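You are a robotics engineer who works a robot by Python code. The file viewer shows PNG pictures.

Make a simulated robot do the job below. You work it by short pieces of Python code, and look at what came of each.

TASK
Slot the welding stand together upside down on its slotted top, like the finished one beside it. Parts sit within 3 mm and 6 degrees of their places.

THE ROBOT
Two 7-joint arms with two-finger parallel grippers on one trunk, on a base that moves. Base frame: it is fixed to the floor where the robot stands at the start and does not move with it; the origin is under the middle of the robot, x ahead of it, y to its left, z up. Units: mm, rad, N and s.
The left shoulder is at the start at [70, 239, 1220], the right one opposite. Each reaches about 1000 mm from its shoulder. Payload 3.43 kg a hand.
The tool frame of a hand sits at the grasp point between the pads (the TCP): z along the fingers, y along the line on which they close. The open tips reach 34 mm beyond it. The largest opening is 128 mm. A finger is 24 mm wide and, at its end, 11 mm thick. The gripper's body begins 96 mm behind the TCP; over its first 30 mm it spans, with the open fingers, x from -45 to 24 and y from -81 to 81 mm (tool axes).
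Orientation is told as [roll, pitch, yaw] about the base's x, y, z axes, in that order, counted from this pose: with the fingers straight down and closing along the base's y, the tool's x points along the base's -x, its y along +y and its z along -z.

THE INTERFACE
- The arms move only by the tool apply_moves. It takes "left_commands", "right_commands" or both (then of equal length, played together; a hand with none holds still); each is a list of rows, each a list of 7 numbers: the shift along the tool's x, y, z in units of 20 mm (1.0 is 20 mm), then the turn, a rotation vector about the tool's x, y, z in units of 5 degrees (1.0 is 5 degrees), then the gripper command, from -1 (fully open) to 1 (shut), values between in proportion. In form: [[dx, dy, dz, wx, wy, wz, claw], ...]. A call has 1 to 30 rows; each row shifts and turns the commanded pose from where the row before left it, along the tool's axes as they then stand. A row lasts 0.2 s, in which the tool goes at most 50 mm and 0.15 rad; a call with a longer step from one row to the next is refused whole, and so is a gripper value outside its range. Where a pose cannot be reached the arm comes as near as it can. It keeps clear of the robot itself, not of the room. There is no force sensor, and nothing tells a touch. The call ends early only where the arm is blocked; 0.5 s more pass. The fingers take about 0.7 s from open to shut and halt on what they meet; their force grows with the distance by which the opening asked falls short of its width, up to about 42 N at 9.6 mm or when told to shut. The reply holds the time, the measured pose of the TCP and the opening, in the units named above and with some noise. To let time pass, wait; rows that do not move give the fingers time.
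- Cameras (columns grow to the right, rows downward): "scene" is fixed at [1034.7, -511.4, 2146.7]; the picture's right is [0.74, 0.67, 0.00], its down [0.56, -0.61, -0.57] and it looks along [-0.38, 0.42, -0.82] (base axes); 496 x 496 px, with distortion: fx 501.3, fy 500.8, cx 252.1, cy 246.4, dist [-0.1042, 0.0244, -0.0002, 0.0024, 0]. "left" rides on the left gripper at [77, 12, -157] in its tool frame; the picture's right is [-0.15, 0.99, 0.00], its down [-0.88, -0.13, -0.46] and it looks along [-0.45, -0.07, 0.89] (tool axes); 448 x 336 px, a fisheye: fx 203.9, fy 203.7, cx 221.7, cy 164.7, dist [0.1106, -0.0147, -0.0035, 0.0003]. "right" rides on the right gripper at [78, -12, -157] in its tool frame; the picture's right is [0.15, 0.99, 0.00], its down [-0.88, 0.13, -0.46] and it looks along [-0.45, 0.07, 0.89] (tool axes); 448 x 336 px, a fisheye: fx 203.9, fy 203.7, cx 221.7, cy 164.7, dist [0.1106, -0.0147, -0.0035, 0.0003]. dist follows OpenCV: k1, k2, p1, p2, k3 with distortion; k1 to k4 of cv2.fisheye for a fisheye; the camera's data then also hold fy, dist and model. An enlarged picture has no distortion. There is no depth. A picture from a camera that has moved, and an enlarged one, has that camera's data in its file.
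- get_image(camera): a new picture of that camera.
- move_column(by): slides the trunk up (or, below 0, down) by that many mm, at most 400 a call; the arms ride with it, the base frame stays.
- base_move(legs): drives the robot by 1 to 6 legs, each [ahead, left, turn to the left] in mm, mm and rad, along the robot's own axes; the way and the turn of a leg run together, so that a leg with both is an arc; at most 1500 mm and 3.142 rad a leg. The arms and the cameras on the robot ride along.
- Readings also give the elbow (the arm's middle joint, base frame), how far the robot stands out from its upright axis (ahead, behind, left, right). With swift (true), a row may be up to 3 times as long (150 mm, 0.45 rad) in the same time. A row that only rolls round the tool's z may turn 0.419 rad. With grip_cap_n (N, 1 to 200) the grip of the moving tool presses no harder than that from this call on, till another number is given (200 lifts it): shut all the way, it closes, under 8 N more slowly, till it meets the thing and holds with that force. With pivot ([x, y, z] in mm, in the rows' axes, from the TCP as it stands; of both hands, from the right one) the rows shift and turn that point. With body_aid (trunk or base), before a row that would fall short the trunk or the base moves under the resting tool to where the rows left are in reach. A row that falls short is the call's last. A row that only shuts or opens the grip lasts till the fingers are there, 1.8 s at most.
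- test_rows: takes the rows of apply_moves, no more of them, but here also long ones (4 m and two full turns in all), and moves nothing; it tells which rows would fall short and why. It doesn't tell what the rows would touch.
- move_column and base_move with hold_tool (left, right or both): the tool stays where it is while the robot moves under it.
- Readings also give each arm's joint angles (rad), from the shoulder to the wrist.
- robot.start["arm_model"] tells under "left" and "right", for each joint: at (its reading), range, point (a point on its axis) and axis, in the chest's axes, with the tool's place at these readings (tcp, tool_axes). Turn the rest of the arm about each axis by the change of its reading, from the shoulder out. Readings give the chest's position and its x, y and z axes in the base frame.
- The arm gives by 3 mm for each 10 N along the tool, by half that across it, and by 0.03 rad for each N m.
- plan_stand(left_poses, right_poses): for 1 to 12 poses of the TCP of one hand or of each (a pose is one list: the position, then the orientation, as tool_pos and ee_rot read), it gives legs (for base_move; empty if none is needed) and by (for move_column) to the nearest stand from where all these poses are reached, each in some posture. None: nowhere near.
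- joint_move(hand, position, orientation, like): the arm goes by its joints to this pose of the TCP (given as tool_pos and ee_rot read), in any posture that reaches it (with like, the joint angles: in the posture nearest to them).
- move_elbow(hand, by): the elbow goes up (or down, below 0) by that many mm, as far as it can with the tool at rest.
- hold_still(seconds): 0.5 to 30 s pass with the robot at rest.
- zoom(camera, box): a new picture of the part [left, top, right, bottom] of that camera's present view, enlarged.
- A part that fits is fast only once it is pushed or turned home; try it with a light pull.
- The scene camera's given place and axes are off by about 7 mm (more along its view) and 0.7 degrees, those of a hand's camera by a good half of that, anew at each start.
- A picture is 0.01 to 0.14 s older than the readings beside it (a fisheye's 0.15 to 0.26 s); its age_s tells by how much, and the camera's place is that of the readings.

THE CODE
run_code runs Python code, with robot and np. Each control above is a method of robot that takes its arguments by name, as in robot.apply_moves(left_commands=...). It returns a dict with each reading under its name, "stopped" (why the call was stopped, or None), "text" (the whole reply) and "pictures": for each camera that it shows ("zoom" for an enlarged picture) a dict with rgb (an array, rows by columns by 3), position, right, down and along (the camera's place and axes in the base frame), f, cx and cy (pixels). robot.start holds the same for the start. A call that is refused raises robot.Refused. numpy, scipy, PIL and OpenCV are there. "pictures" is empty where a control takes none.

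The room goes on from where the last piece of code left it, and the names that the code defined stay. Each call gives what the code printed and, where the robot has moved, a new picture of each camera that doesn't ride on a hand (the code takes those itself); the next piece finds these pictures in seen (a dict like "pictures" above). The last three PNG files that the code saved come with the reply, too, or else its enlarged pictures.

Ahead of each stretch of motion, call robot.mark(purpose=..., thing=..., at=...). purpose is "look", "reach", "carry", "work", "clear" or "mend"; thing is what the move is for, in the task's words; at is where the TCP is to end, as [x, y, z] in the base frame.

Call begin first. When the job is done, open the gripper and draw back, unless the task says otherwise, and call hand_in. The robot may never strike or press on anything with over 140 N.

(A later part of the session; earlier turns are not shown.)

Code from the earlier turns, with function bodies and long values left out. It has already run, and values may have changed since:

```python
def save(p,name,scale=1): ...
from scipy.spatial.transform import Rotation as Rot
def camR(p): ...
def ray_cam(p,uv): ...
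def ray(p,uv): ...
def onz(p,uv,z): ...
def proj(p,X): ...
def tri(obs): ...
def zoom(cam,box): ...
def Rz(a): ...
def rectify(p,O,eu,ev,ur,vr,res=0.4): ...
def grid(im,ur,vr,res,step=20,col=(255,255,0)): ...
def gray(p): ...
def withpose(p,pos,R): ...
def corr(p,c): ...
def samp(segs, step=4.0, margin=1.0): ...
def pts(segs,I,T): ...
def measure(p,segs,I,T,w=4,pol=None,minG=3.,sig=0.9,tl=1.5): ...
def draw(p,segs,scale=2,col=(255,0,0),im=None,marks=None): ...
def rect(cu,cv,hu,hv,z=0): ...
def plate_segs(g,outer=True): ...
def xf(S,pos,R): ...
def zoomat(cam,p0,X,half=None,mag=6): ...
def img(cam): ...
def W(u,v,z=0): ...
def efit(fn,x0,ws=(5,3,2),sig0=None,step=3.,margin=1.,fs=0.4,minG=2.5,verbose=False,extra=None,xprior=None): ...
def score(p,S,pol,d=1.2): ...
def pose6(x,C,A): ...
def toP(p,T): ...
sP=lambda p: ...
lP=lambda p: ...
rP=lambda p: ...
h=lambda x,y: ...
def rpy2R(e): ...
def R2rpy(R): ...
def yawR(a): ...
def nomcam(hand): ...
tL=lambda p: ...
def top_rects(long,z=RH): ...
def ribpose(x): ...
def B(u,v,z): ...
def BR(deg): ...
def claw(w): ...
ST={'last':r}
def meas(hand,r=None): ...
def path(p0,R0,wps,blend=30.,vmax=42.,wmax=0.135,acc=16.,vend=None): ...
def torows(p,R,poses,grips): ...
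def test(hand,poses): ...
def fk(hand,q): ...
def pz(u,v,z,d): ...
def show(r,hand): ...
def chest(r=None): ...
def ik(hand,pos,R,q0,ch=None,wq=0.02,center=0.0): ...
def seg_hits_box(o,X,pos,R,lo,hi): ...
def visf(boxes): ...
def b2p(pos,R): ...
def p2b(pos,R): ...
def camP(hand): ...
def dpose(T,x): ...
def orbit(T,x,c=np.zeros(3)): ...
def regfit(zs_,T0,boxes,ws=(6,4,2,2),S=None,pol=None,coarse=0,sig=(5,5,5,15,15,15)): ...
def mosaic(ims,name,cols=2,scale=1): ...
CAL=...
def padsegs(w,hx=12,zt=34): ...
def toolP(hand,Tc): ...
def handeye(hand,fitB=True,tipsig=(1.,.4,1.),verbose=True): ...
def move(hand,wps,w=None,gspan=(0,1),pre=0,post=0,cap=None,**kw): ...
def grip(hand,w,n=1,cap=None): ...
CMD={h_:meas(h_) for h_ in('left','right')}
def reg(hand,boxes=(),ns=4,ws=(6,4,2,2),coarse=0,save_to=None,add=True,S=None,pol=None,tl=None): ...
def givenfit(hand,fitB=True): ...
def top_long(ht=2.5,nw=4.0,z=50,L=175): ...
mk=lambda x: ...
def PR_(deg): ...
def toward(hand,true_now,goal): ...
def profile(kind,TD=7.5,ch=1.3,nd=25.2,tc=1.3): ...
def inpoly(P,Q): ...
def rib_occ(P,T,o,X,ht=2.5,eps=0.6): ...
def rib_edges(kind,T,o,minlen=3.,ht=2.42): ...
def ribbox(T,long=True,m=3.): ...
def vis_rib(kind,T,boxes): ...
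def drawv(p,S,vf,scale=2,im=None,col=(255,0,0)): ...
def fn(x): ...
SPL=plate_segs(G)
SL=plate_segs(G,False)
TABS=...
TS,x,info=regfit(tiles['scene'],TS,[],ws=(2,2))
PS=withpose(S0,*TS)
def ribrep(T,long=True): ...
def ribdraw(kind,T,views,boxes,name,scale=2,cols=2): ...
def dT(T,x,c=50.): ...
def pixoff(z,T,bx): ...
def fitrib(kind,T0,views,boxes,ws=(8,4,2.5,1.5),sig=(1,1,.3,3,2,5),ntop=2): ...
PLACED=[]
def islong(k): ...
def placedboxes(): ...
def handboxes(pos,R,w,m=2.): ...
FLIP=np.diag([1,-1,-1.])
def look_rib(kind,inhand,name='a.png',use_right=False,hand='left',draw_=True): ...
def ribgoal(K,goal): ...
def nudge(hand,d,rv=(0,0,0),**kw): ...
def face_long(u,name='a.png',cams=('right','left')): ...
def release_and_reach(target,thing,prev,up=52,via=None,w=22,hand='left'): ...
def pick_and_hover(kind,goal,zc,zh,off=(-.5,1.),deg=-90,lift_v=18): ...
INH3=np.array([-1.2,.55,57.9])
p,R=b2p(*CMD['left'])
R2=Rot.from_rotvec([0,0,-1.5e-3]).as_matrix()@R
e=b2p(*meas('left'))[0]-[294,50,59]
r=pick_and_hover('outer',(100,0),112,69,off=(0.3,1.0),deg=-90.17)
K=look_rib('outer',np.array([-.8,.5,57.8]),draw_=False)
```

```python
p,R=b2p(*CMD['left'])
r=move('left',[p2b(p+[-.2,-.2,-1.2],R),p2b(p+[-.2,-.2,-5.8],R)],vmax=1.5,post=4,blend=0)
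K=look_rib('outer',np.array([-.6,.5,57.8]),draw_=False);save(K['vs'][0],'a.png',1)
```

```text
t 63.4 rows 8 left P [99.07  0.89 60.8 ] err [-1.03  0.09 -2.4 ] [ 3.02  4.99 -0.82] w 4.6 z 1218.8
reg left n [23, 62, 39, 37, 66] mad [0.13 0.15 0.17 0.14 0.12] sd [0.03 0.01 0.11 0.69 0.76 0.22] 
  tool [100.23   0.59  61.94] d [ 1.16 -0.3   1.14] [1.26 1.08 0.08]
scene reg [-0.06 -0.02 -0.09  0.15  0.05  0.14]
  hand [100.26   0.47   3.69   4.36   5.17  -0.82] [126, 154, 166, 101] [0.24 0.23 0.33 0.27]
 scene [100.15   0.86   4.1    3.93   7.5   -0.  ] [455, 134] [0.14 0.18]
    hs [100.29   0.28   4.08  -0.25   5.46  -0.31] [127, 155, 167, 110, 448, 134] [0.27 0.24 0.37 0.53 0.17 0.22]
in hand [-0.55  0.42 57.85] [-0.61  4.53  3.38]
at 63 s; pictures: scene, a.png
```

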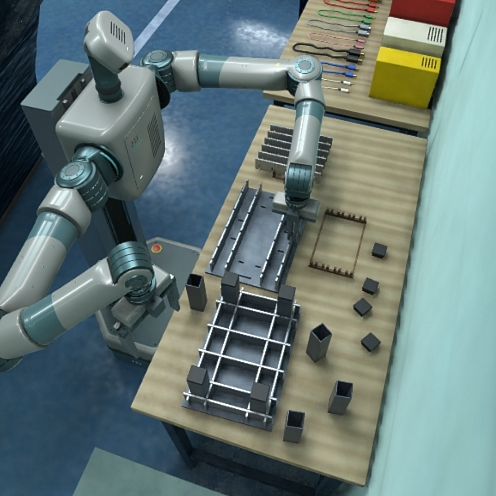

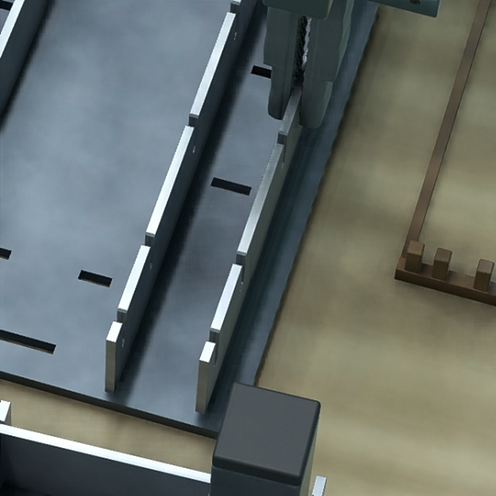

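```python
r=nudge('left',[0,-.1,-7.5],rv=(0,-2,0),vmax=3,post=3)
K=look_rib('outer',np.array([-.6,.5,57.8]),draw_=False)
print(test('left',[(B(100,0,115),BR(-90)),(B(55,135,115),BR(-45)),(B(10,270,115),BR(0)),(B(10,270,60),BR(0)),(B(10,270,135),BR(0)),(B(0,-113,135),BR(0)),(B(0,-160,55),BR(0)),(B(0,160,55),BR(0)),(B(10,450,135),BR(0)),(B(10,450,60),BR(0))]))
def face_cross(v,name='a.png'):
    z=withpose(zoomat('scene',PS,[[10,v,25]]),*TS)
    save(grid(rectify(z,[10,v-2.5,2],[1,0,0],[0,0,1],(-125,125),(-18,60),.28),(-125,125),(-18,60),.28,20),name)
face_cross(270)
```

```text
t 64.7 rows 6 left P [100.78   0.54  57.7 ] err [ 0.68 -0.16  2.  ] [ 2.02  6.99 -0.82] w 4.6 z 1220.8
reg left n [16, 64, 38, 36, 67] mad [0.18 0.13 0.21 0.12 0.17] sd [0.05 0.01 0.13 0.77 0.77 0.26] 
  tool [100.32   0.64  57.92] d [-0.46  0.1   0.22] [0.22 1.9  0.47]
scene reg [-0.07 -0.14  0.12  0.4   0.04  0.47]
  hand [100.23   0.4   -0.31   2.25   7.53  -0.57] [124, 154, 162, 107] [0.28 0.21 0.35 0.28]
 scene [100.06   0.63   0.06   2.05  11.91   0.14] [456, 129] [0.19 0.33]
    hs [100.26   0.28  -0.09  -0.61   7.93  -0.21] [125, 154, 162, 111, 442, 128] [0.23 0.19 0.41 0.58 0.22 0.31]
in hand [-0.49  0.34 58.01] [1.03 2.85 3.1 ]
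every row is in reach
at 65 s; pictures: scene, a.png
```

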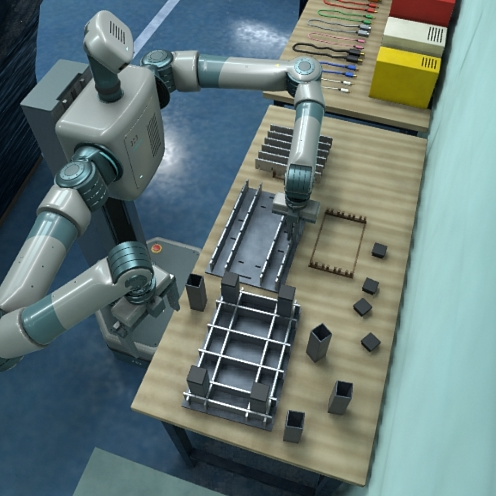

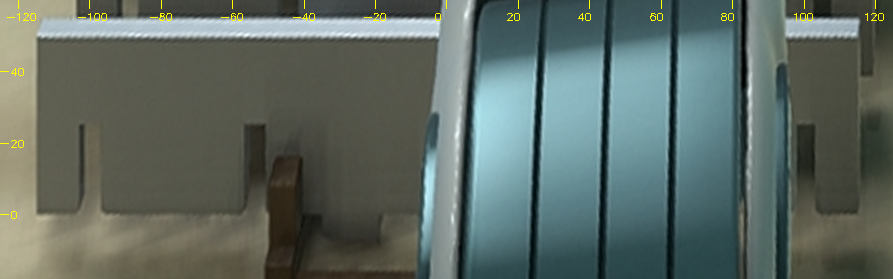

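```python
PLACED.append(('outer',(np.array([100,0,0.]),Rz(np.pi/2))))
r=release_and_reach((B(10,269.8,60),BR(0)),'cross rib','outer long rib',up=60)
def ribtops(ht=2.4):
    S=[]
    for k,T in PLACED:
        s=top_long(ht,4.1) if islong(k) else np.array(rect(0,0,115,ht,50))
        S.append(xf(s,*T))
    return np.concatenate(S)
def regmodel():
    filled=[]
    for k,T in PLACED: filled+=[T[0]+T[1]@[c,0,0] for c,l in TABS[k]]
    cs=SL.reshape(-1,4,2,3).mean((1,2));keep=np.array([min(np.linalg.norm(c-f) for f in filled)>3 for c in cs])
    S=np.concatenate([SL.reshape(-1,4,2,3)[keep].reshape(-1,2,3),SPL[-4:],ribtops()])
    pol=np.r_[np.ones(keep.sum()*4),np.zeros(4),-np.ones(len(ribtops()))]
    return S,pol
def placedboxes(): return [(T[0],T[1],[-(175 if islong(k) else 115)-.5,-3.3,-8],[(175 if islong(k) else 115)+.5,3.3,49.3]) for k,T in PLACED]
save(img('left'),'a.png',2)
```

```text
t 65.5 grip 21.7 P [100.68   0.81  55.3 ] err [ 0.58  0.11 -0.4 ] [-2.01 -0.99  0.17] None
t 70.1 rows 22 left P [  9.06 269.27  57.8 ] err [-0.94 -0.53 -2.2 ] [ 2.   -0.   -1.59] w 21.7 z 1217.8
at 70 s; pictures: scene, a.png
```

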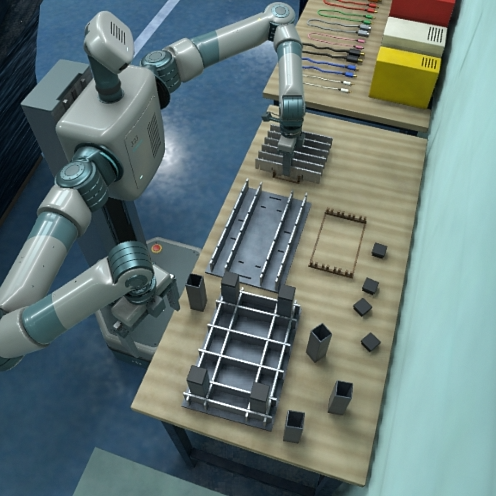

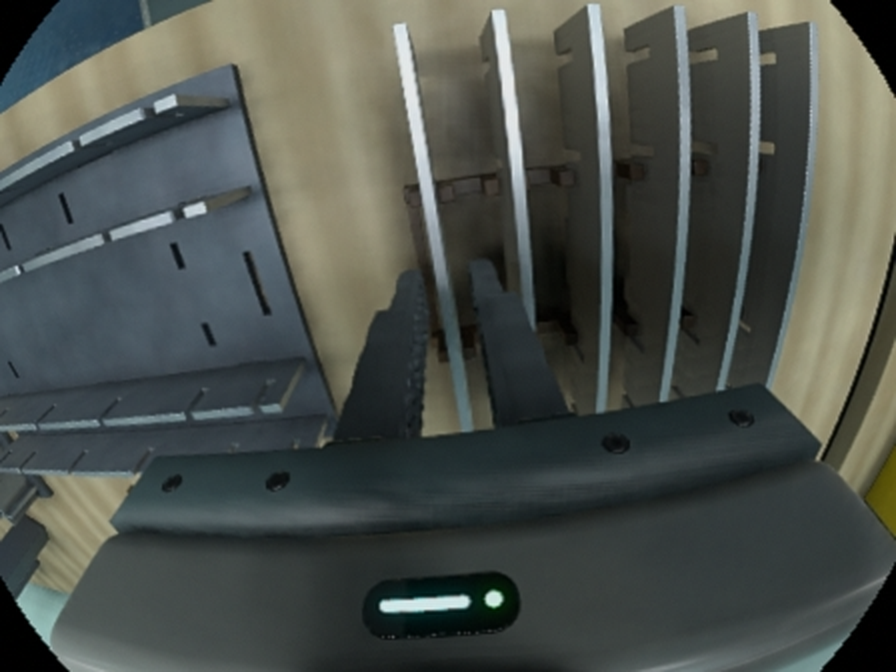

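```python
XB=[]  # other things that hide edges (plate frame)
for c_ in [(-5,-245),(148,-237)]: XB.append((np.array([c_[0],c_[1],0.]),np.eye(3),[-25,-25,0],[25,25,155]))
XB.append((np.array([-100,-287,0.]),np.eye(3),[-27,-27,0],[27,27,135]))
def reg(hand,boxes=(),ns=6,ws=(8,4,2.5,2),coarse=0,save_to=None,add=True,rad=240,T0=None):
    I=img(hand);T0=T0 or camP(hand);p0=withpose(I,*T0);w=ST['last'][hand+'_width'];m=b2p(*meas(hand))
    bx=handboxes(*m,w)+list(boxes)+placedboxes()+XB;S,pol=regmodel()
    X=pts(S,*samp(S,8.,1.));X=X[visf(bx)(p0,X)];d=np.linalg.norm(X[:,:2]-T0[0][:2],axis=1);X=X[d<max(rad,np.percentile(d,50))]
    uv=proj(p0,X);ok=(uv[:,0]>8)&(uv[:,0]<440)&(uv[:,1]>6)&(uv[:,1]<330);uv=uv[ok]
    from scipy.cluster.vq import kmeans2
    cs,lab=kmeans2(uv,ns,seed=1,minit='++');zs_=[]
    for k in range(ns):
        a=uv[lab==k]
        if len(a)<3: continue
        c=(a.min(0)+a.max(0))/2;hh=min(max((a.max(0)-a.min(0)).max()/2+4,38),60)
        zs_.append(zoom(hand,np.round([max(0,c[0]-hh),max(0,c[1]-hh),min(448,c[0]+hh),min(336,c[1]+hh)])))
    T,x,info=regfit(zs_,T0,bx,ws=ws,coarse=coarse,S=S,pol=pol,sig=(3,3,3,3,3,5))
    tp=toolP(hand,T)
    print('reg',hand,'n',info['n'],'mad',np.round(info['mad'],2),'sd',info['sd'],'\n  tool',tp[0],'d',tp[0]-m[0],Rot.from_matrix(tp[1]@m[1].T).as_rotvec()*1e3)
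    if add: CAL[hand].append(dict(tool=meas(hand),given=(np.array(I['position']),camR(I)),cam=T))
    if save_to: mosaic([drawv(withpose(z,*T),S,visf(bx),1) for z in zs_],save_to,3)
    return T,withpose(I,*T),zs_
def scenereg(zs_,bx):
    S,pol=regmodel();Ts,x,info=regfit(zs_,TS,bx+placedboxes()+XB,ws=(3,2),sig=(1,1,.3,.2,.2,1),S=S,pol=pol);print('scene reg',x,info['n'],np.round(info['mad'],2));return Ts
def look_rib(kind,inhand,name='a.png',hand='left',draw_=True,regpic=None):
    long=islong(kind);m=b2p(*meas(hand));Tg=(m[0]+m[1]@inhand,m[1]@FLIP)
    T,I,zs_=reg(hand,boxes=[ribbox(Tg,long)],save_to=regpic)
    tp=toolP(hand,T);Tg=(tp[0]+tp[1]@inhand,tp[1]@FLIP);hb=handboxes(*tp,5)+placedboxes()+XB
    vh=[withpose(zoomat(hand,I,[Tg[0]+Tg[1]@[x_,0,45]]),*T) for x_ in (105,60,15)]
    vs=[zoomat('scene',PS,[Tg[0]+Tg[1]@[x_,0,25]]) for x_ in(-20,20)]
    Ts=scenereg(vs+[zoomat('scene',PS,[[0,0,0]])],hb+[ribbox(Tg,long)])
    vs=[withpose(z,*Ts) for z in vs];out={}
    for nm,V in dict(hand=vh,scene=vs,hs=vh+vs).items():
        Tq,info=fitrib(kind,Tg,V,hb,sig=(1.5,1,1,3,5,5) if nm=='hs' else (1.5,1,.2,3,1,5));out[nm]=Tq
        print('%6s'%nm,ribrep(Tq,long),info['n'],np.round(info['mad'],2))
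    Tq=out['hs'];ih=tp[1].T@(Tq[0]-tp[0]);print('in hand',ih,Rot.from_matrix((tp[1]@FLIP).T@Tq[1]).as_rotvec()*1e3)
    if draw_: ribdraw(kind,Tq,[vh[0],vh[-1]]+vs,hb,name,scale=1 if draw_==1 else 2)
    return dict(tool=tp,rib=Tq,out=out,vh=vh,vs=vs,hb=hb,cam=T,I=I,ih=ih)
r=pick_and_hover('c2',(0,-113.7),134,113,off=(-.6,-.3),deg=-0.17)
K=look_rib('c2',np.array([-.8,.45,56.3]),draw_=2,regpic='b.png')
```

```text
t 70.7 grip 4.7 P [  8.85 269.04  58.3 ] err [-1.15 -0.76 -1.7 ] [ 2.   -0.   -1.59] None
t 75.2 rows 22 left P [   0.29 -114.11  112.5 ] err [ 0.89 -0.11 -0.5 ] [ 4.   -0.01  1.37] w 4.7 z 1218.9
reg left n [101, 55, 330, 56, 80, 190] mad [0.33 0.46 0.26 0.32 0.55 0.34] sd [0.01 0.02 0.02 0.22 0.21 0.08] 
  tool [   1.03 -113.71  112.25] d [ 0.74  0.39 -0.25] [-1.07 -1.89 -2.36]
scene reg [-0.43  0.81 -1.16  0.52 -0.78 -0.37] [418, 331, 489] [0.43 0.25 0.21]
  hand [   1.37 -113.1    55.82   -3.07   -3.54 3140.61] [120, 132, 83] [0.14 0.11 0.21]
 scene [   1.19 -113.35   55.5    -5.16  -17.14 3138.41] [438, 432] [0.22 0.19]
    hs [   1.05 -113.1    54.65   -0.3    -5.2  3140.59] [122, 133, 84, 448, 431] [0.17 0.07 0.21 0.3  0.3 ]
in hand [ 0.1   0.44 57.6 ] [-0.38 -1.71  2.95]
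at 75 s; pictures: scene, b.png, a.png
```

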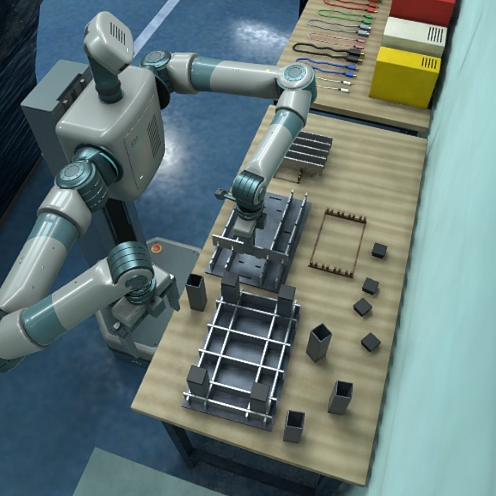

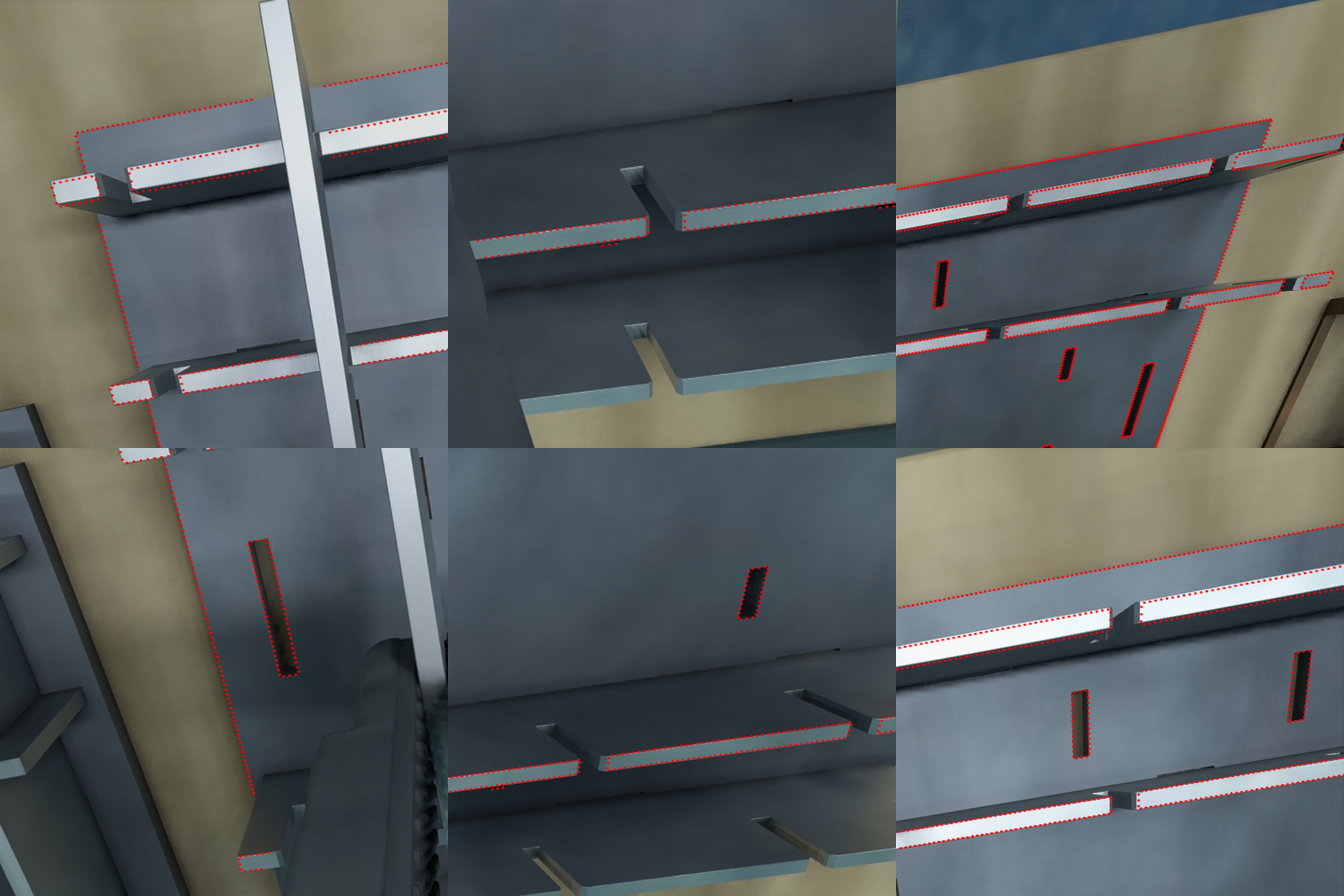

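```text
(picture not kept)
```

```python
def ribrep(T,long=True):
    R0_=Rz(np.pi/2) if long else Rz(np.pi)
    return np.r_[T[0],Rot.from_matrix(T[1]@R0_.T).as_rotvec()*1e3]
def zerr(hand): return (meas(hand)[0]-CMD[hand][0])[2]
def seat_cross(K,goal,gain=0.85):
    rp=ribrep(K['rib'],False);z=np.mean([K['out'][k][0][2] for k in K['out']]);d=(np.array(goal)-rp[:2])*gain;e0=zerr('left')
    p,R=b2p(*CMD['left']);R2=Rot.from_rotvec([0,0,-rp[5]*1e-3]).as_matrix()@R;at=lambda zz:p2b(np.r_[p[:2]+d,p[2]+zz-z],R2)
    move('left',[at(z-3)+(2.5,),at(29)+(8,),at(19.5)+(3,)],blend=0)
    if zerr('left')-e0>2.5: print('held at the half laps');return False
    move('left',[at(9)+(6,),at(2.5)+(2.5,)],blend=0)
    if zerr('left')-e0>2.5: print('held at the tabs');return False
    move('left',[at(-4)+(3,)],post=3);return True
ok=seat_cross(K,(0,-113.7));print(ok)
if not ok: robot.hold_still(seconds=.5)
K=look_rib('c2',K['ih'],draw_=1)
```

```text
t 77.2 rows 8 left P [  -1.86 -115.21   75.9 ] err [-0.37 -0.7  -1.27] [ 4.   -0.    2.38] w 4.7 z 1218.9
t 78.6 rows 5 left P [  -1.17 -115.86   59.2 ] err [ 0.32 -1.35 -0.97] [ 4.   -0.    2.38] w 4.7 z 1216.6
t 79.8 rows 6 left P [  -2.92 -114.4    57.1 ] err [-1.43  0.11  3.43] [ 0.99 -2.   -1.62] w 4.7 z 1216.7
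True
reg left n [44, 179, 114, 46, 373, 144] mad [0.94 0.55 0.47 0.25 0.29 0.46] sd [0.01 0.02 0.04 0.23 0.2  0.07] 
  tool [   0.28 -114.25   55.49] d [ 3.2   0.15 -1.61] [ 5.17  4.93 -0.06]
scene reg [-0.49  1.1  -1.61  0.81 -0.6  -0.25] [465, 386, 563] [0.4  0.24 0.21]
  hand [  -0.   -113.46   -2.21    7.15    2.54   -0.37] [83, 100, 81] [0.1  0.06 0.13]
 scene [  -0.48 -112.36   -2.25    6.2     1.1     2.03] [266, 229] [0.11 0.12]
    hs [  -0.04 -113.43   -0.54    6.37   -2.52   -0.15] [82, 109, 82, 300, 257] [0.15 0.06 0.16 0.11 0.15]
in hand [ 0.16  0.48 56.04] [-0.22  5.44  3.52]
at 80 s; pictures: scene, a.png
```

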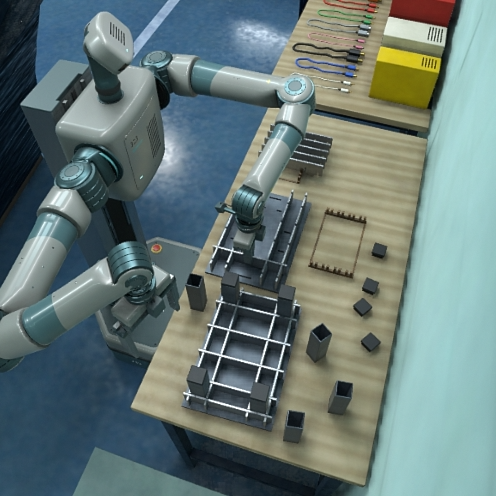

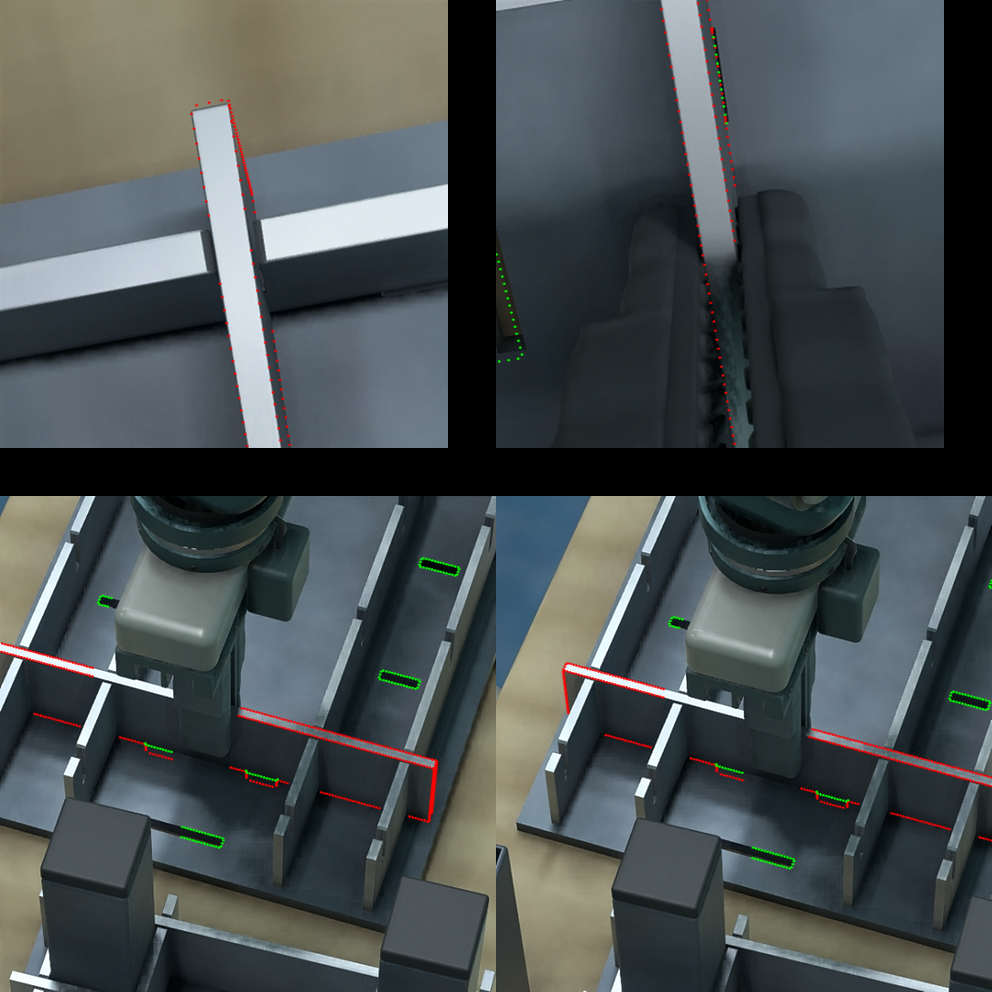

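```python
def regfit2(zs_,T0,boxes,ws,sig,osig=.35):
    S,pol=regmodel();vf=visf(boxes);n=len(PLACED);idx=np.full(len(S),n);k=len(S)-len(ribtops())
    for i,(kd,T) in enumerate(PLACED):
        m=28 if islong(kd) else 4;idx[k:k+m]=i;k+=m
    def SS(x): return S+np.c_[np.r_[x[6:].reshape(-1,2),[[0,0]]],np.zeros(n+1)][idx][:,None,:]
    def fn(x):
        T=orbit(T0,x);s=SS(x);return [(withpose(z,*T),s,pol,vf) for z in zs_]
    x,info=efit(fn,np.zeros(6+2*n),ws=ws[:1],sig0=list(sig)+[.02]*(2*n))
    x,info=efit(fn,x,ws=ws[1:],sig0=list(sig)+[osig]*(2*n),xprior=np.zeros(len(x)))
    info['off']=x[6:].reshape(-1,2);info['S']=SS(x);info['sd']=info['sd'][:6]
    return orbit(T0,x),x[:6],info
_reg_src=None
def reg(hand,boxes=(),ns=6,ws=(8,6,3,2),save_to=None,add=True,rad=240,T0=None):
    I=img(hand);T0=T0 or camP(hand);p0=withpose(I,*T0);w=ST['last'][hand+'_width'];m=b2p(*meas(hand))
    bx=handboxes(*m,w)+list(boxes)+placedboxes()+XB;S,pol=regmodel()
    X=np.concatenate([pts(S[pol>=0],*samp(S[pol>=0],5.,1.)),pts(S[pol<0],*samp(S[pol<0],20.,1.))]);X=X[visf(bx)(p0,X)];d=np.linalg.norm(X[:,:2]-T0[0][:2],axis=1);X=X[d<max(rad,np.percentile(d,50))]
    uv=proj(p0,X);ok=(uv[:,0]>8)&(uv[:,0]<440)&(uv[:,1]>3)&(uv[:,1]<330);uv=uv[ok]
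    from scipy.cluster.vq import kmeans2
    cs,lab=kmeans2(uv,ns,seed=1,minit='++');zs_=[]
    for k in range(ns):
        a=uv[lab==k]
        if len(a)<3: continue
        c=(a.min(0)+a.max(0))/2;hh=min(max((a.max(0)-a.min(0)).max()/2+4,38),60)
        zs_.append(zoom(hand,np.round([max(0,c[0]-hh),max(0,c[1]-hh),min(448,c[0]+hh),min(336,c[1]+hh)])))
    T,x,info=regfit2(zs_,T0,bx,ws,(3,3,3,3,3,5))
    tp=toolP(hand,T);ST['off']=info['off']
    print('reg',hand,'n',info['n'],'mad',np.round(info['mad'],2),'sd',info['sd'],'\n  tool',tp[0],'d',tp[0]-m[0],Rot.from_matrix(tp[1]@m[1].T).as_rotvec()*1e3,'\n  off',np.round(info['off'],2).tolist())
    if add: CAL[hand].append(dict(tool=meas(hand),given=(np.array(I['position']),camR(I)),cam=T))
    if save_to: mosaic([drawv(withpose(z,*T),info['S'],visf(bx),1) for z in zs_],save_to,3)
    return T,withpose(I,*T),zs_
def scenereg(zs_,bx):
    Ts,x,info=regfit2(zs_,TS,bx+placedboxes()+XB,(3,2.5,2),(1,1,.2,.2,.2,1));print('scene reg',x,info['n'],np.round(info['mad'],2));return Ts
CAL['left']=CAL['left'][:-2]
import time;t0=time.time()
K=look_rib('c2',K['ih'],draw_=False,regpic='b.png');print(time.time()-t0)
def face_cross(v,name='a.png'):
    z=withpose(zoomat('scene',PS,[[10,v,25]]),*TS);ims=[z]
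    Ir=withpose(img('right'),*CAL['right'][-1]['cam']);ims.append(withpose(zoomat('right',Ir,[[10,v,25]],half=20),*CAL['right'][-1]['cam']))
    save(np.vstack([grid(rectify(z,[10,v-2.5,2],[1,0,0],[0,0,1],(-125,125),(-18,60),.28),(-125,125),(-18,60),.28,20) for z in ims]),name)
face_cross(306)
```

```text
reg left n [238, 242, 122, 75, 164, 67] mad [0.12 0.13 0.23 0.2  0.16 0.19] sd [0.01 0.01 0.02 0.15 0.34 0.06] 
  tool [   0.33 -114.32   57.88] d [3.25 0.08 0.78] [-0.48 -0.6   1.01] 
  off [[0.29, -0.36], [-0.32, -0.13], [0.11, -0.34], [0.0, 0.0]]
scene reg [-0.03  0.03  0.07 -0.2   0.06 -0.44] [456, 375, 559] [0.12 0.27 0.13]
  hand [   0.76 -113.8     1.74    0.88   -2.96    0.83] [105, 105, 77] [0.1  0.04 0.2 ]
 scene [   0.5  -114.59    1.36    5.29   -5.84   -2.87] [327, 284] [0.19 0.13]
    hs [  -0.07 -113.86   -0.1     1.36   -0.16    0.75] [89, 109, 83, 297, 257] [0.17 0.05 0.21 0.17 0.13]
in hand [ 0.55  0.43 57.98] [-0.84 -2.44  3.33]
22.581451654434204
Traceback (most recent call last):
  File "code56", line 41, in <module>
    face_cross(306)
    ~~~~~~~~~~^^^^^
  File "code56", line 39, in face_cross
    Ir=withpose(img('right'),*CAL['right'][-1]['cam']);ims.append(withpose(zoomat('right',Ir,[[10,v,25]],half=20),*CAL['right'][-1]['cam']))
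                                                                           ~~~~~~^^^^^^^^^^^^^^^^^^^^^^^^^^^^^^^^
  File "code8", line 70, in zoomat
    return zoom(cam,np.round(b))
  File "code3", line 41, in zoom
    def zoom(cam,box): return robot.zoom(camera=cam,box=[int(b) for b in box])['pictures']['zoom']
                              ~~~~~~~~~~^^^^^^^^^^^^^^^^^^^^^^^^^^^^^^^^^^^^^^
Refused: 449 is not a number from 0 to 448
at 80 s; pictures: b.png
```

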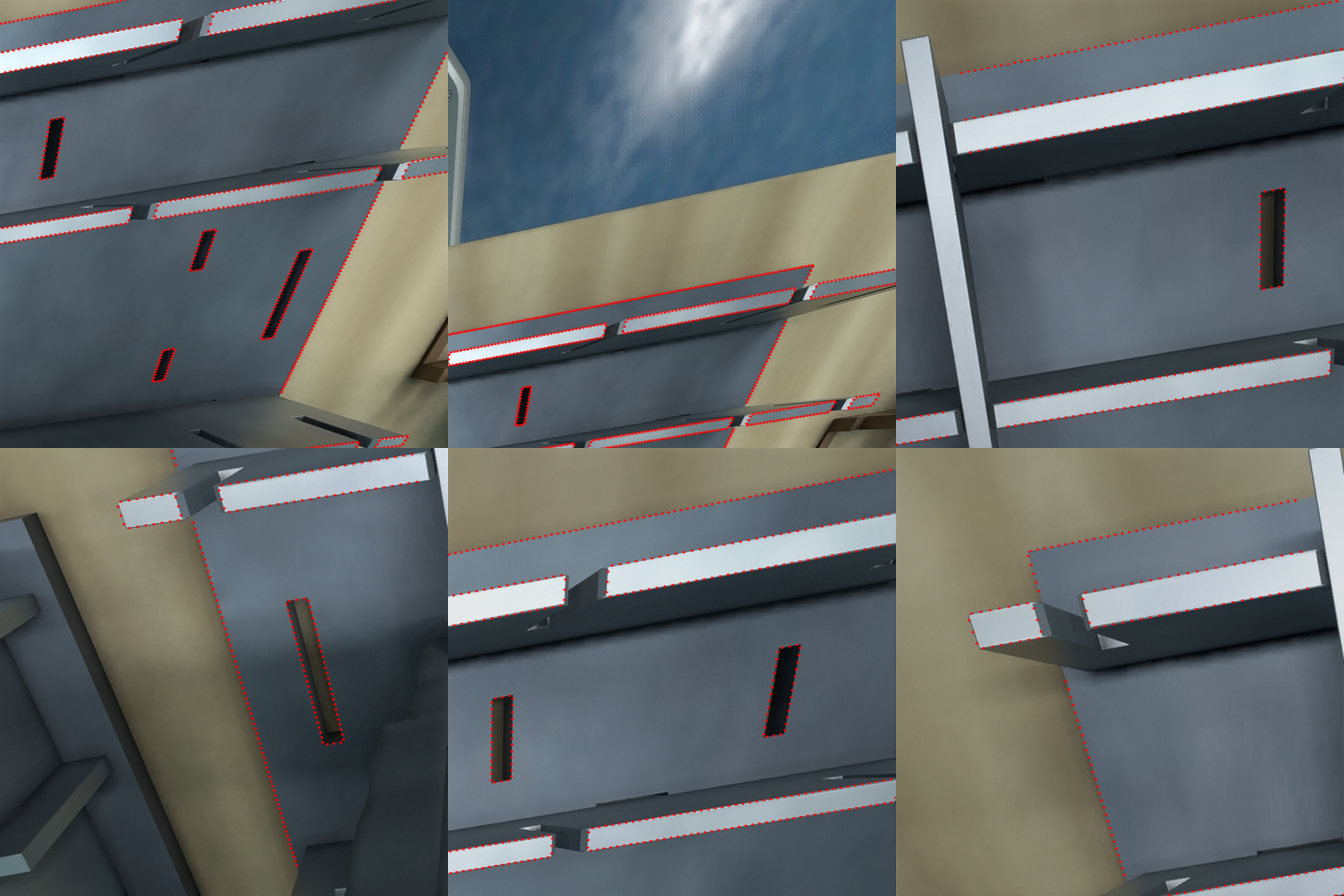

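```python
def zoomat(cam,p0,X,half=None,mag=6):
    uv=proj(p0,X); c=(uv.min(0)+uv.max(0))/2
    W_=p0['rgb'].shape[1];H=p0['rgb'].shape[0]
    h_=max((uv.max(0)-uv.min(0)).max()/2,W_/mag/2) if half is None else half
    b=[np.clip(c[0]-h_,0,W_-8),np.clip(c[1]-h_,0,H-8),np.clip(c[0]+h_,8,W_),np.clip(c[1]+h_,8,H)]
    return zoom(cam,np.round(b))
def face_cross(v,name='a.png'):
    ims=[withpose(zoomat('scene',PS,[[10,v,25]]),*TS)]
    T=camP('left');I=withpose(img('left'),*T);ims.append(withpose(zoomat('left',I,[[-100,v,0],[120,v,0],[10,v,50]]),*T))
    save(np.vstack([grid(rectify(z,[10,v-2.5,2],[1,0,0],[0,0,1],(-125,125),(-18,60),.28),(-125,125),(-18,60),.28,20) for z in ims]),name)
face_cross(306)
```

```text
at 80 s; pictures: a.png
```

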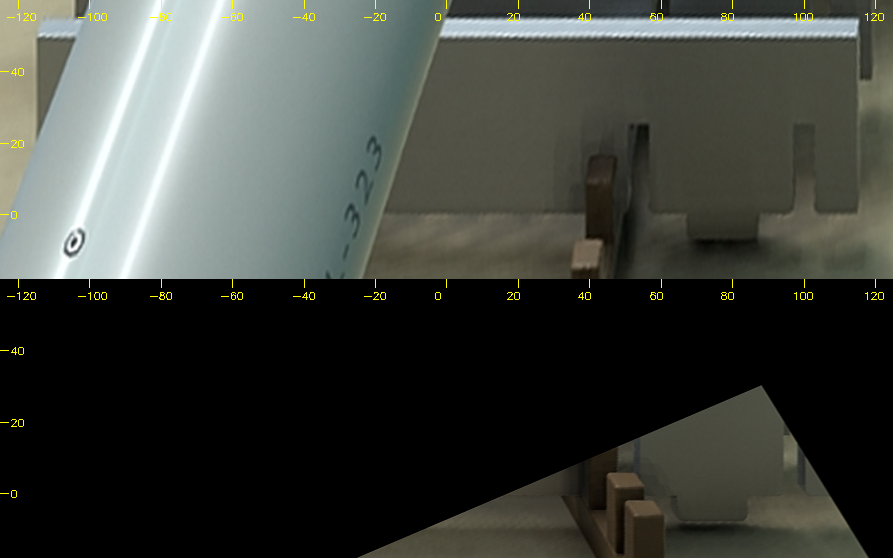

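```python
PLACED.append(('c2',(np.array([0,-113.7,0.]),Rz(np.pi))))
r=release_and_reach((B(10,305.8,60.5),BR(0)),'cross rib','cross rib',up=60)
e=b2p(*meas('left'))[0]-[10,305.6,59];assert r['stopped'] is None and np.abs(e).max()<2.5,e
r=pick_and_hover('c1',(0,-38),136,114,off=(-1.2,-.6),deg=-0.17)
K=look_rib('c1',np.array([0,.45,57.8]),draw_=1)
```

```text
t 80.8 grip 21.8 P [  -1.64 -115.21   52.8 ] err [-0.15 -0.7  -0.87] [ 1.   -0.   -1.62] None
t 85.2 rows 21 left P [ 11.58 306.15  59.9 ] err [ 1.58  0.35 -0.6 ] [ 1.   -0.   -3.59] w 21.8 z 1219.4
t 85.7 grip 4.8 P [ 10.09 305.29  59.9 ] err [ 0.09 -0.51 -0.6 ] [-1.    0.   -3.59] None
t 90.2 rows 22 left P [ -1.98 -37.58 112.5 ] err [-0.78  1.02 -1.5 ] [ 4.    0.99 -0.63] w 4.8 z 1221.5
reg left n [217, 122, 257, 247, 170, 214] mad [0.11 0.09 0.14 0.09 0.11 0.1 ] sd [0.01 0.02 0.02 0.17 0.27 0.05] 
  tool [  0.71 -37.16 112.86] d [2.69 0.41 0.36] [-2.3  -1.83  0.48] 
  off [[0.28, -0.34], [-0.34, -0.1], [0.21, -0.35], [-0.0, -0.0], [0.16, -0.05]]
scene reg [-0.18  0.16 -0.25  0.27  0.16 -0.21] [687, 628, 707] [0.31 0.13 0.16]
  hand [  0.66 -36.63  55.02   1.69  -0.85  -0.23] [118, 137, 84] [0.09 0.09 0.13]
 scene [  0.55 -36.92  54.92  11.03   0.71  -0.69] [471, 454] [0.17 0.15]
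    hs [  0.42 -36.63  54.02   2.77   1.3   -0.26] [117, 138, 85, 455, 446] [0.16 0.16 0.24 0.28 0.2 ]
in hand [ 0.35  0.44 58.84] [-1.07 -2.14  2.85]
at 90 s; pictures: scene, a.png
```

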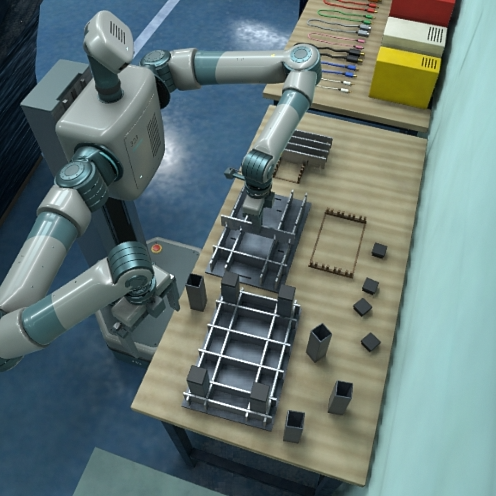

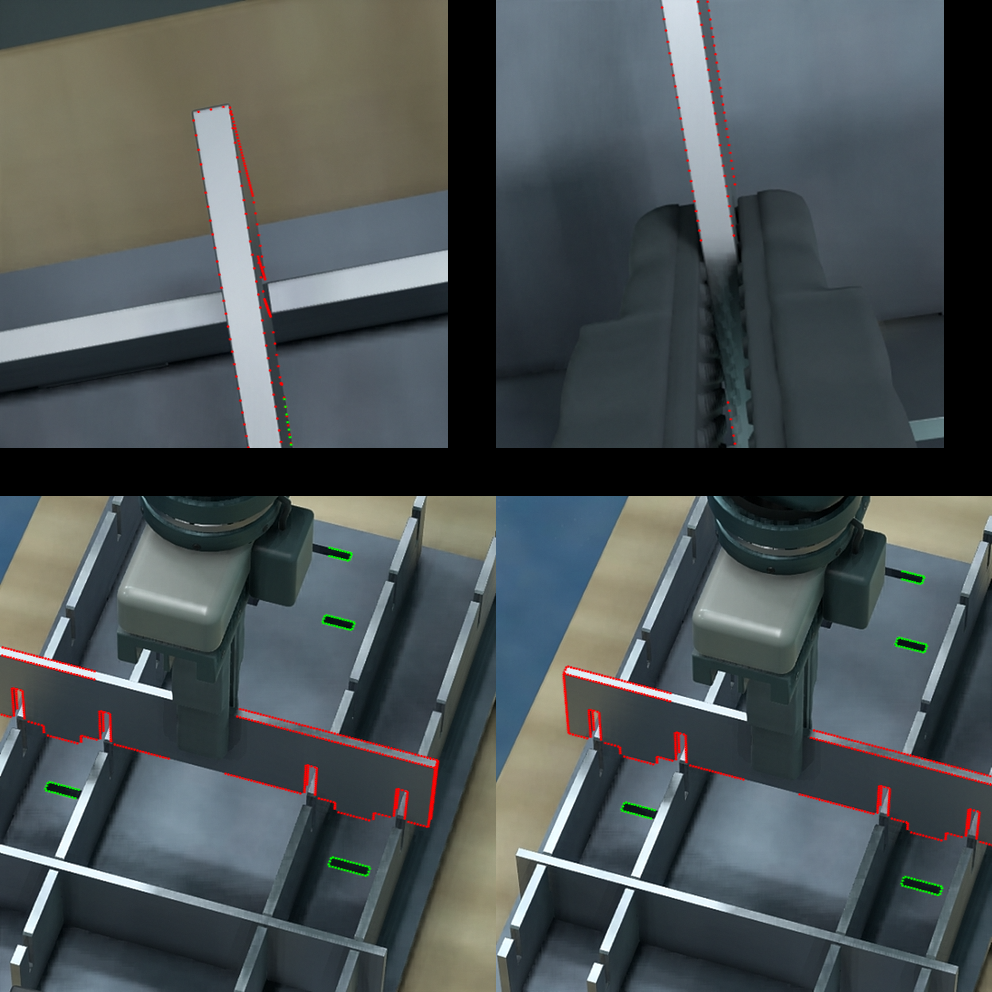

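```python
ok=seat_cross(K,(0,-38.15));print(ok)
if not ok: robot.hold_still(seconds=.5)
K=look_rib('c1',np.array([.3,.45,58.2]),draw_=1,name='b.png')
face_cross(342)
```

```text
t 92.2 rows 8 left P [ -0.63 -38.96  78.7 ] err [ 0.93  0.94 -0.14] [ 4.99 -4.01  0.12] w 4.8 z 1221.6
t 93.6 rows 5 left P [ -2.45 -39.34  60.4 ] err [-0.9   0.56 -1.44] [ 2.99 -2.01 -0.89] w 4.8 z 1221.3
t 94.8 rows 6 left P [ -1.72 -38.46  59.9 ] err [-0.17  1.43  4.56] [-0.01 -4.   -0.89] w 4.8 z 1219.8
True
reg left n [193, 106, 216, 229, 274, 164] mad [0.08 0.12 0.14 0.13 0.1  0.18] sd [0.01 0.03 0.02 0.19 0.24 0.05] 
  tool [  0.34 -38.77  58.56] d [ 2.07 -0.31 -1.34] [ 0.93 -0.92  0.26] 
  off [[0.23, -0.37], [-0.37, -0.21], [-0.0, 0.0], [0.0, 0.0], [0.19, -0.05]]
scene reg [-0.15  0.17 -0.2   0.22  0.17 -0.21] [743, 737, 780] [0.33 0.13 0.14]
  hand [  0.45 -38.25   0.44   1.95  -5.51  -0.21] [93, 117, 89] [0.09 0.06 0.14]
 scene [  0.18 -38.32   0.27   7.58  -5.07  -3.98] [293, 254] [0.12 0.12]
    hs [  0.11 -38.27  -0.2    1.99   0.19  -0.35] [92, 118, 90, 293, 255] [0.15 0.07 0.15 0.13 0.11]
in hand [ 0.53  0.44 58.76] [-1.06 -5.11  2.98]
at 95 s; pictures: scene, b.png, a.png
```

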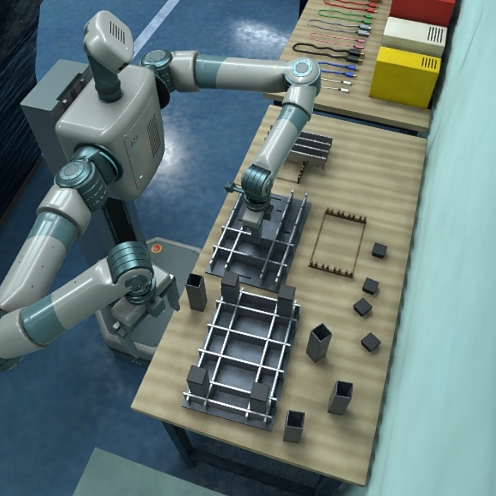

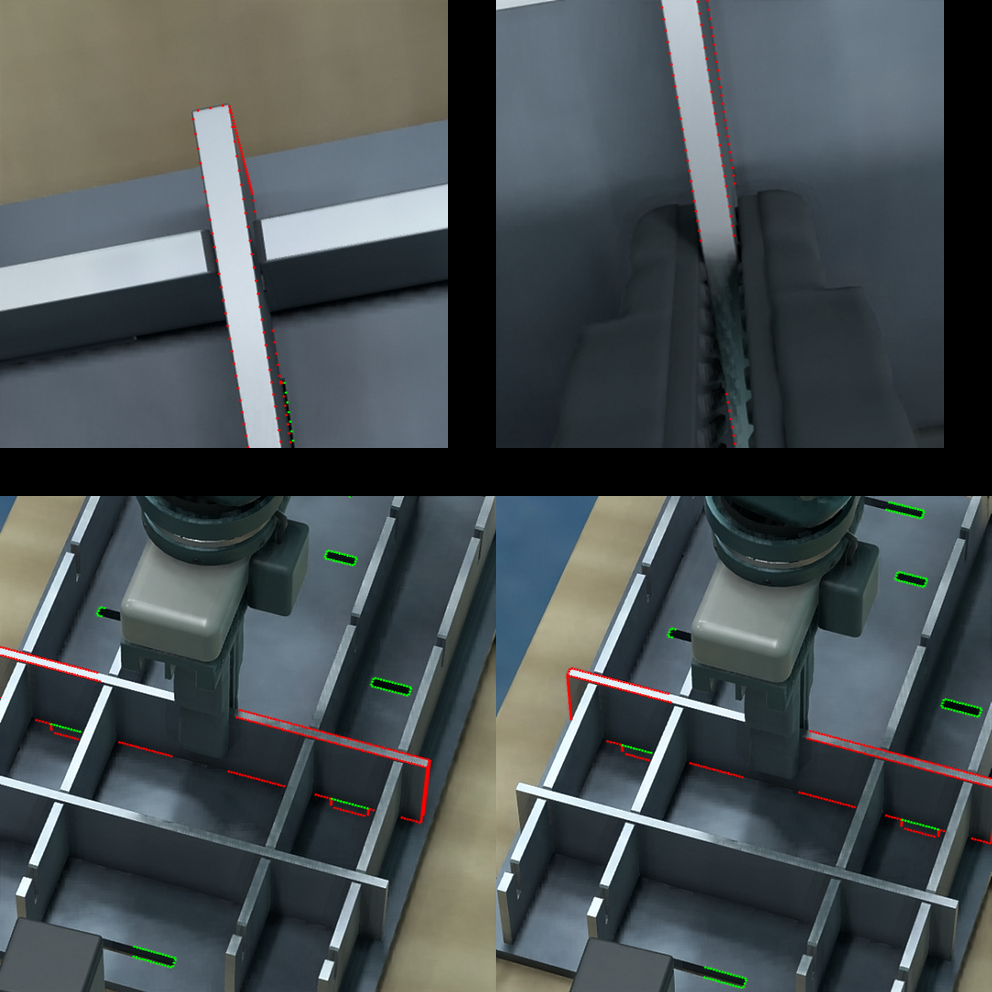

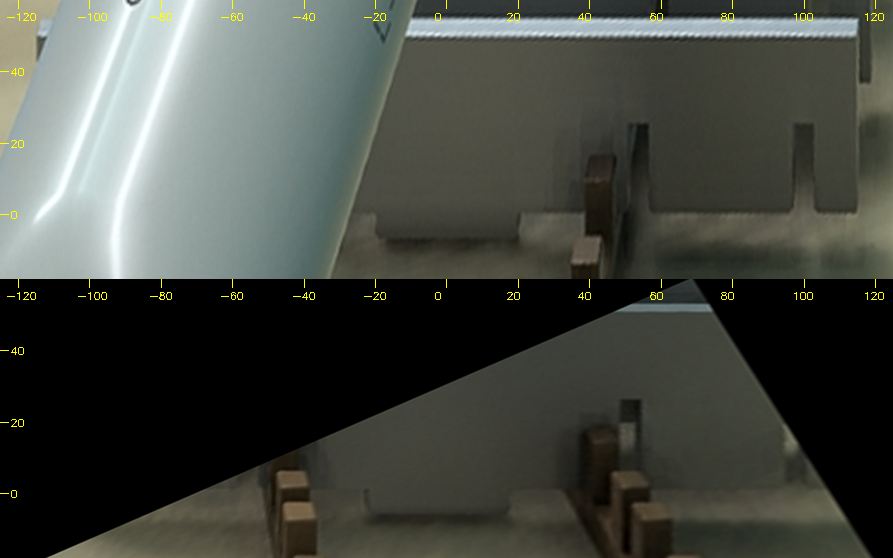

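```python
PLACED.append(('c1',(np.array([0,-38,0.]),Rz(np.pi))))
TRc=CAL['right'][-1]['cam'];IR=withpose(img('right'),*TRc)
zs1=withpose(zoomat('scene',PS,[[-5,-262,100]]),*TS);zs2=withpose(zoomat('scene',PS,[[149,-254,100]]),*TS)
zr1=withpose(zoomat('right',IR,[[-5,-262,120]],half=25),*TRc);zr2=withpose(zoomat('right',IR,[[-100,-287,100]],half=25),*TRc)
zl1=withpose(zoomat('left',K['I'],[[-5,-262,140]]),*K['cam'])
def boxsegs(c,yaw,hw,z0,z1):
    S=rect(0,0,hw,hw,z1)+rect(0,0,hw,hw,z0)+[[[a*hw,b*hw,z0],[a*hw,b*hw,z1]] for a in(-1,1) for b in(-1,1)]
    return xf(np.array(S,float),[c[0],c[1],0],Rz(np.radians(yaw)))
S=np.concatenate([boxsegs((-5,-261.8),2.84,20,50,145),boxsegs((148.8,-254.2),2.84,20,50,145)])
mosaic([draw(p,S,2) for p in(zs1,zr1)],'a.png')
```

```text
at 95 s; pictures: a.png
```

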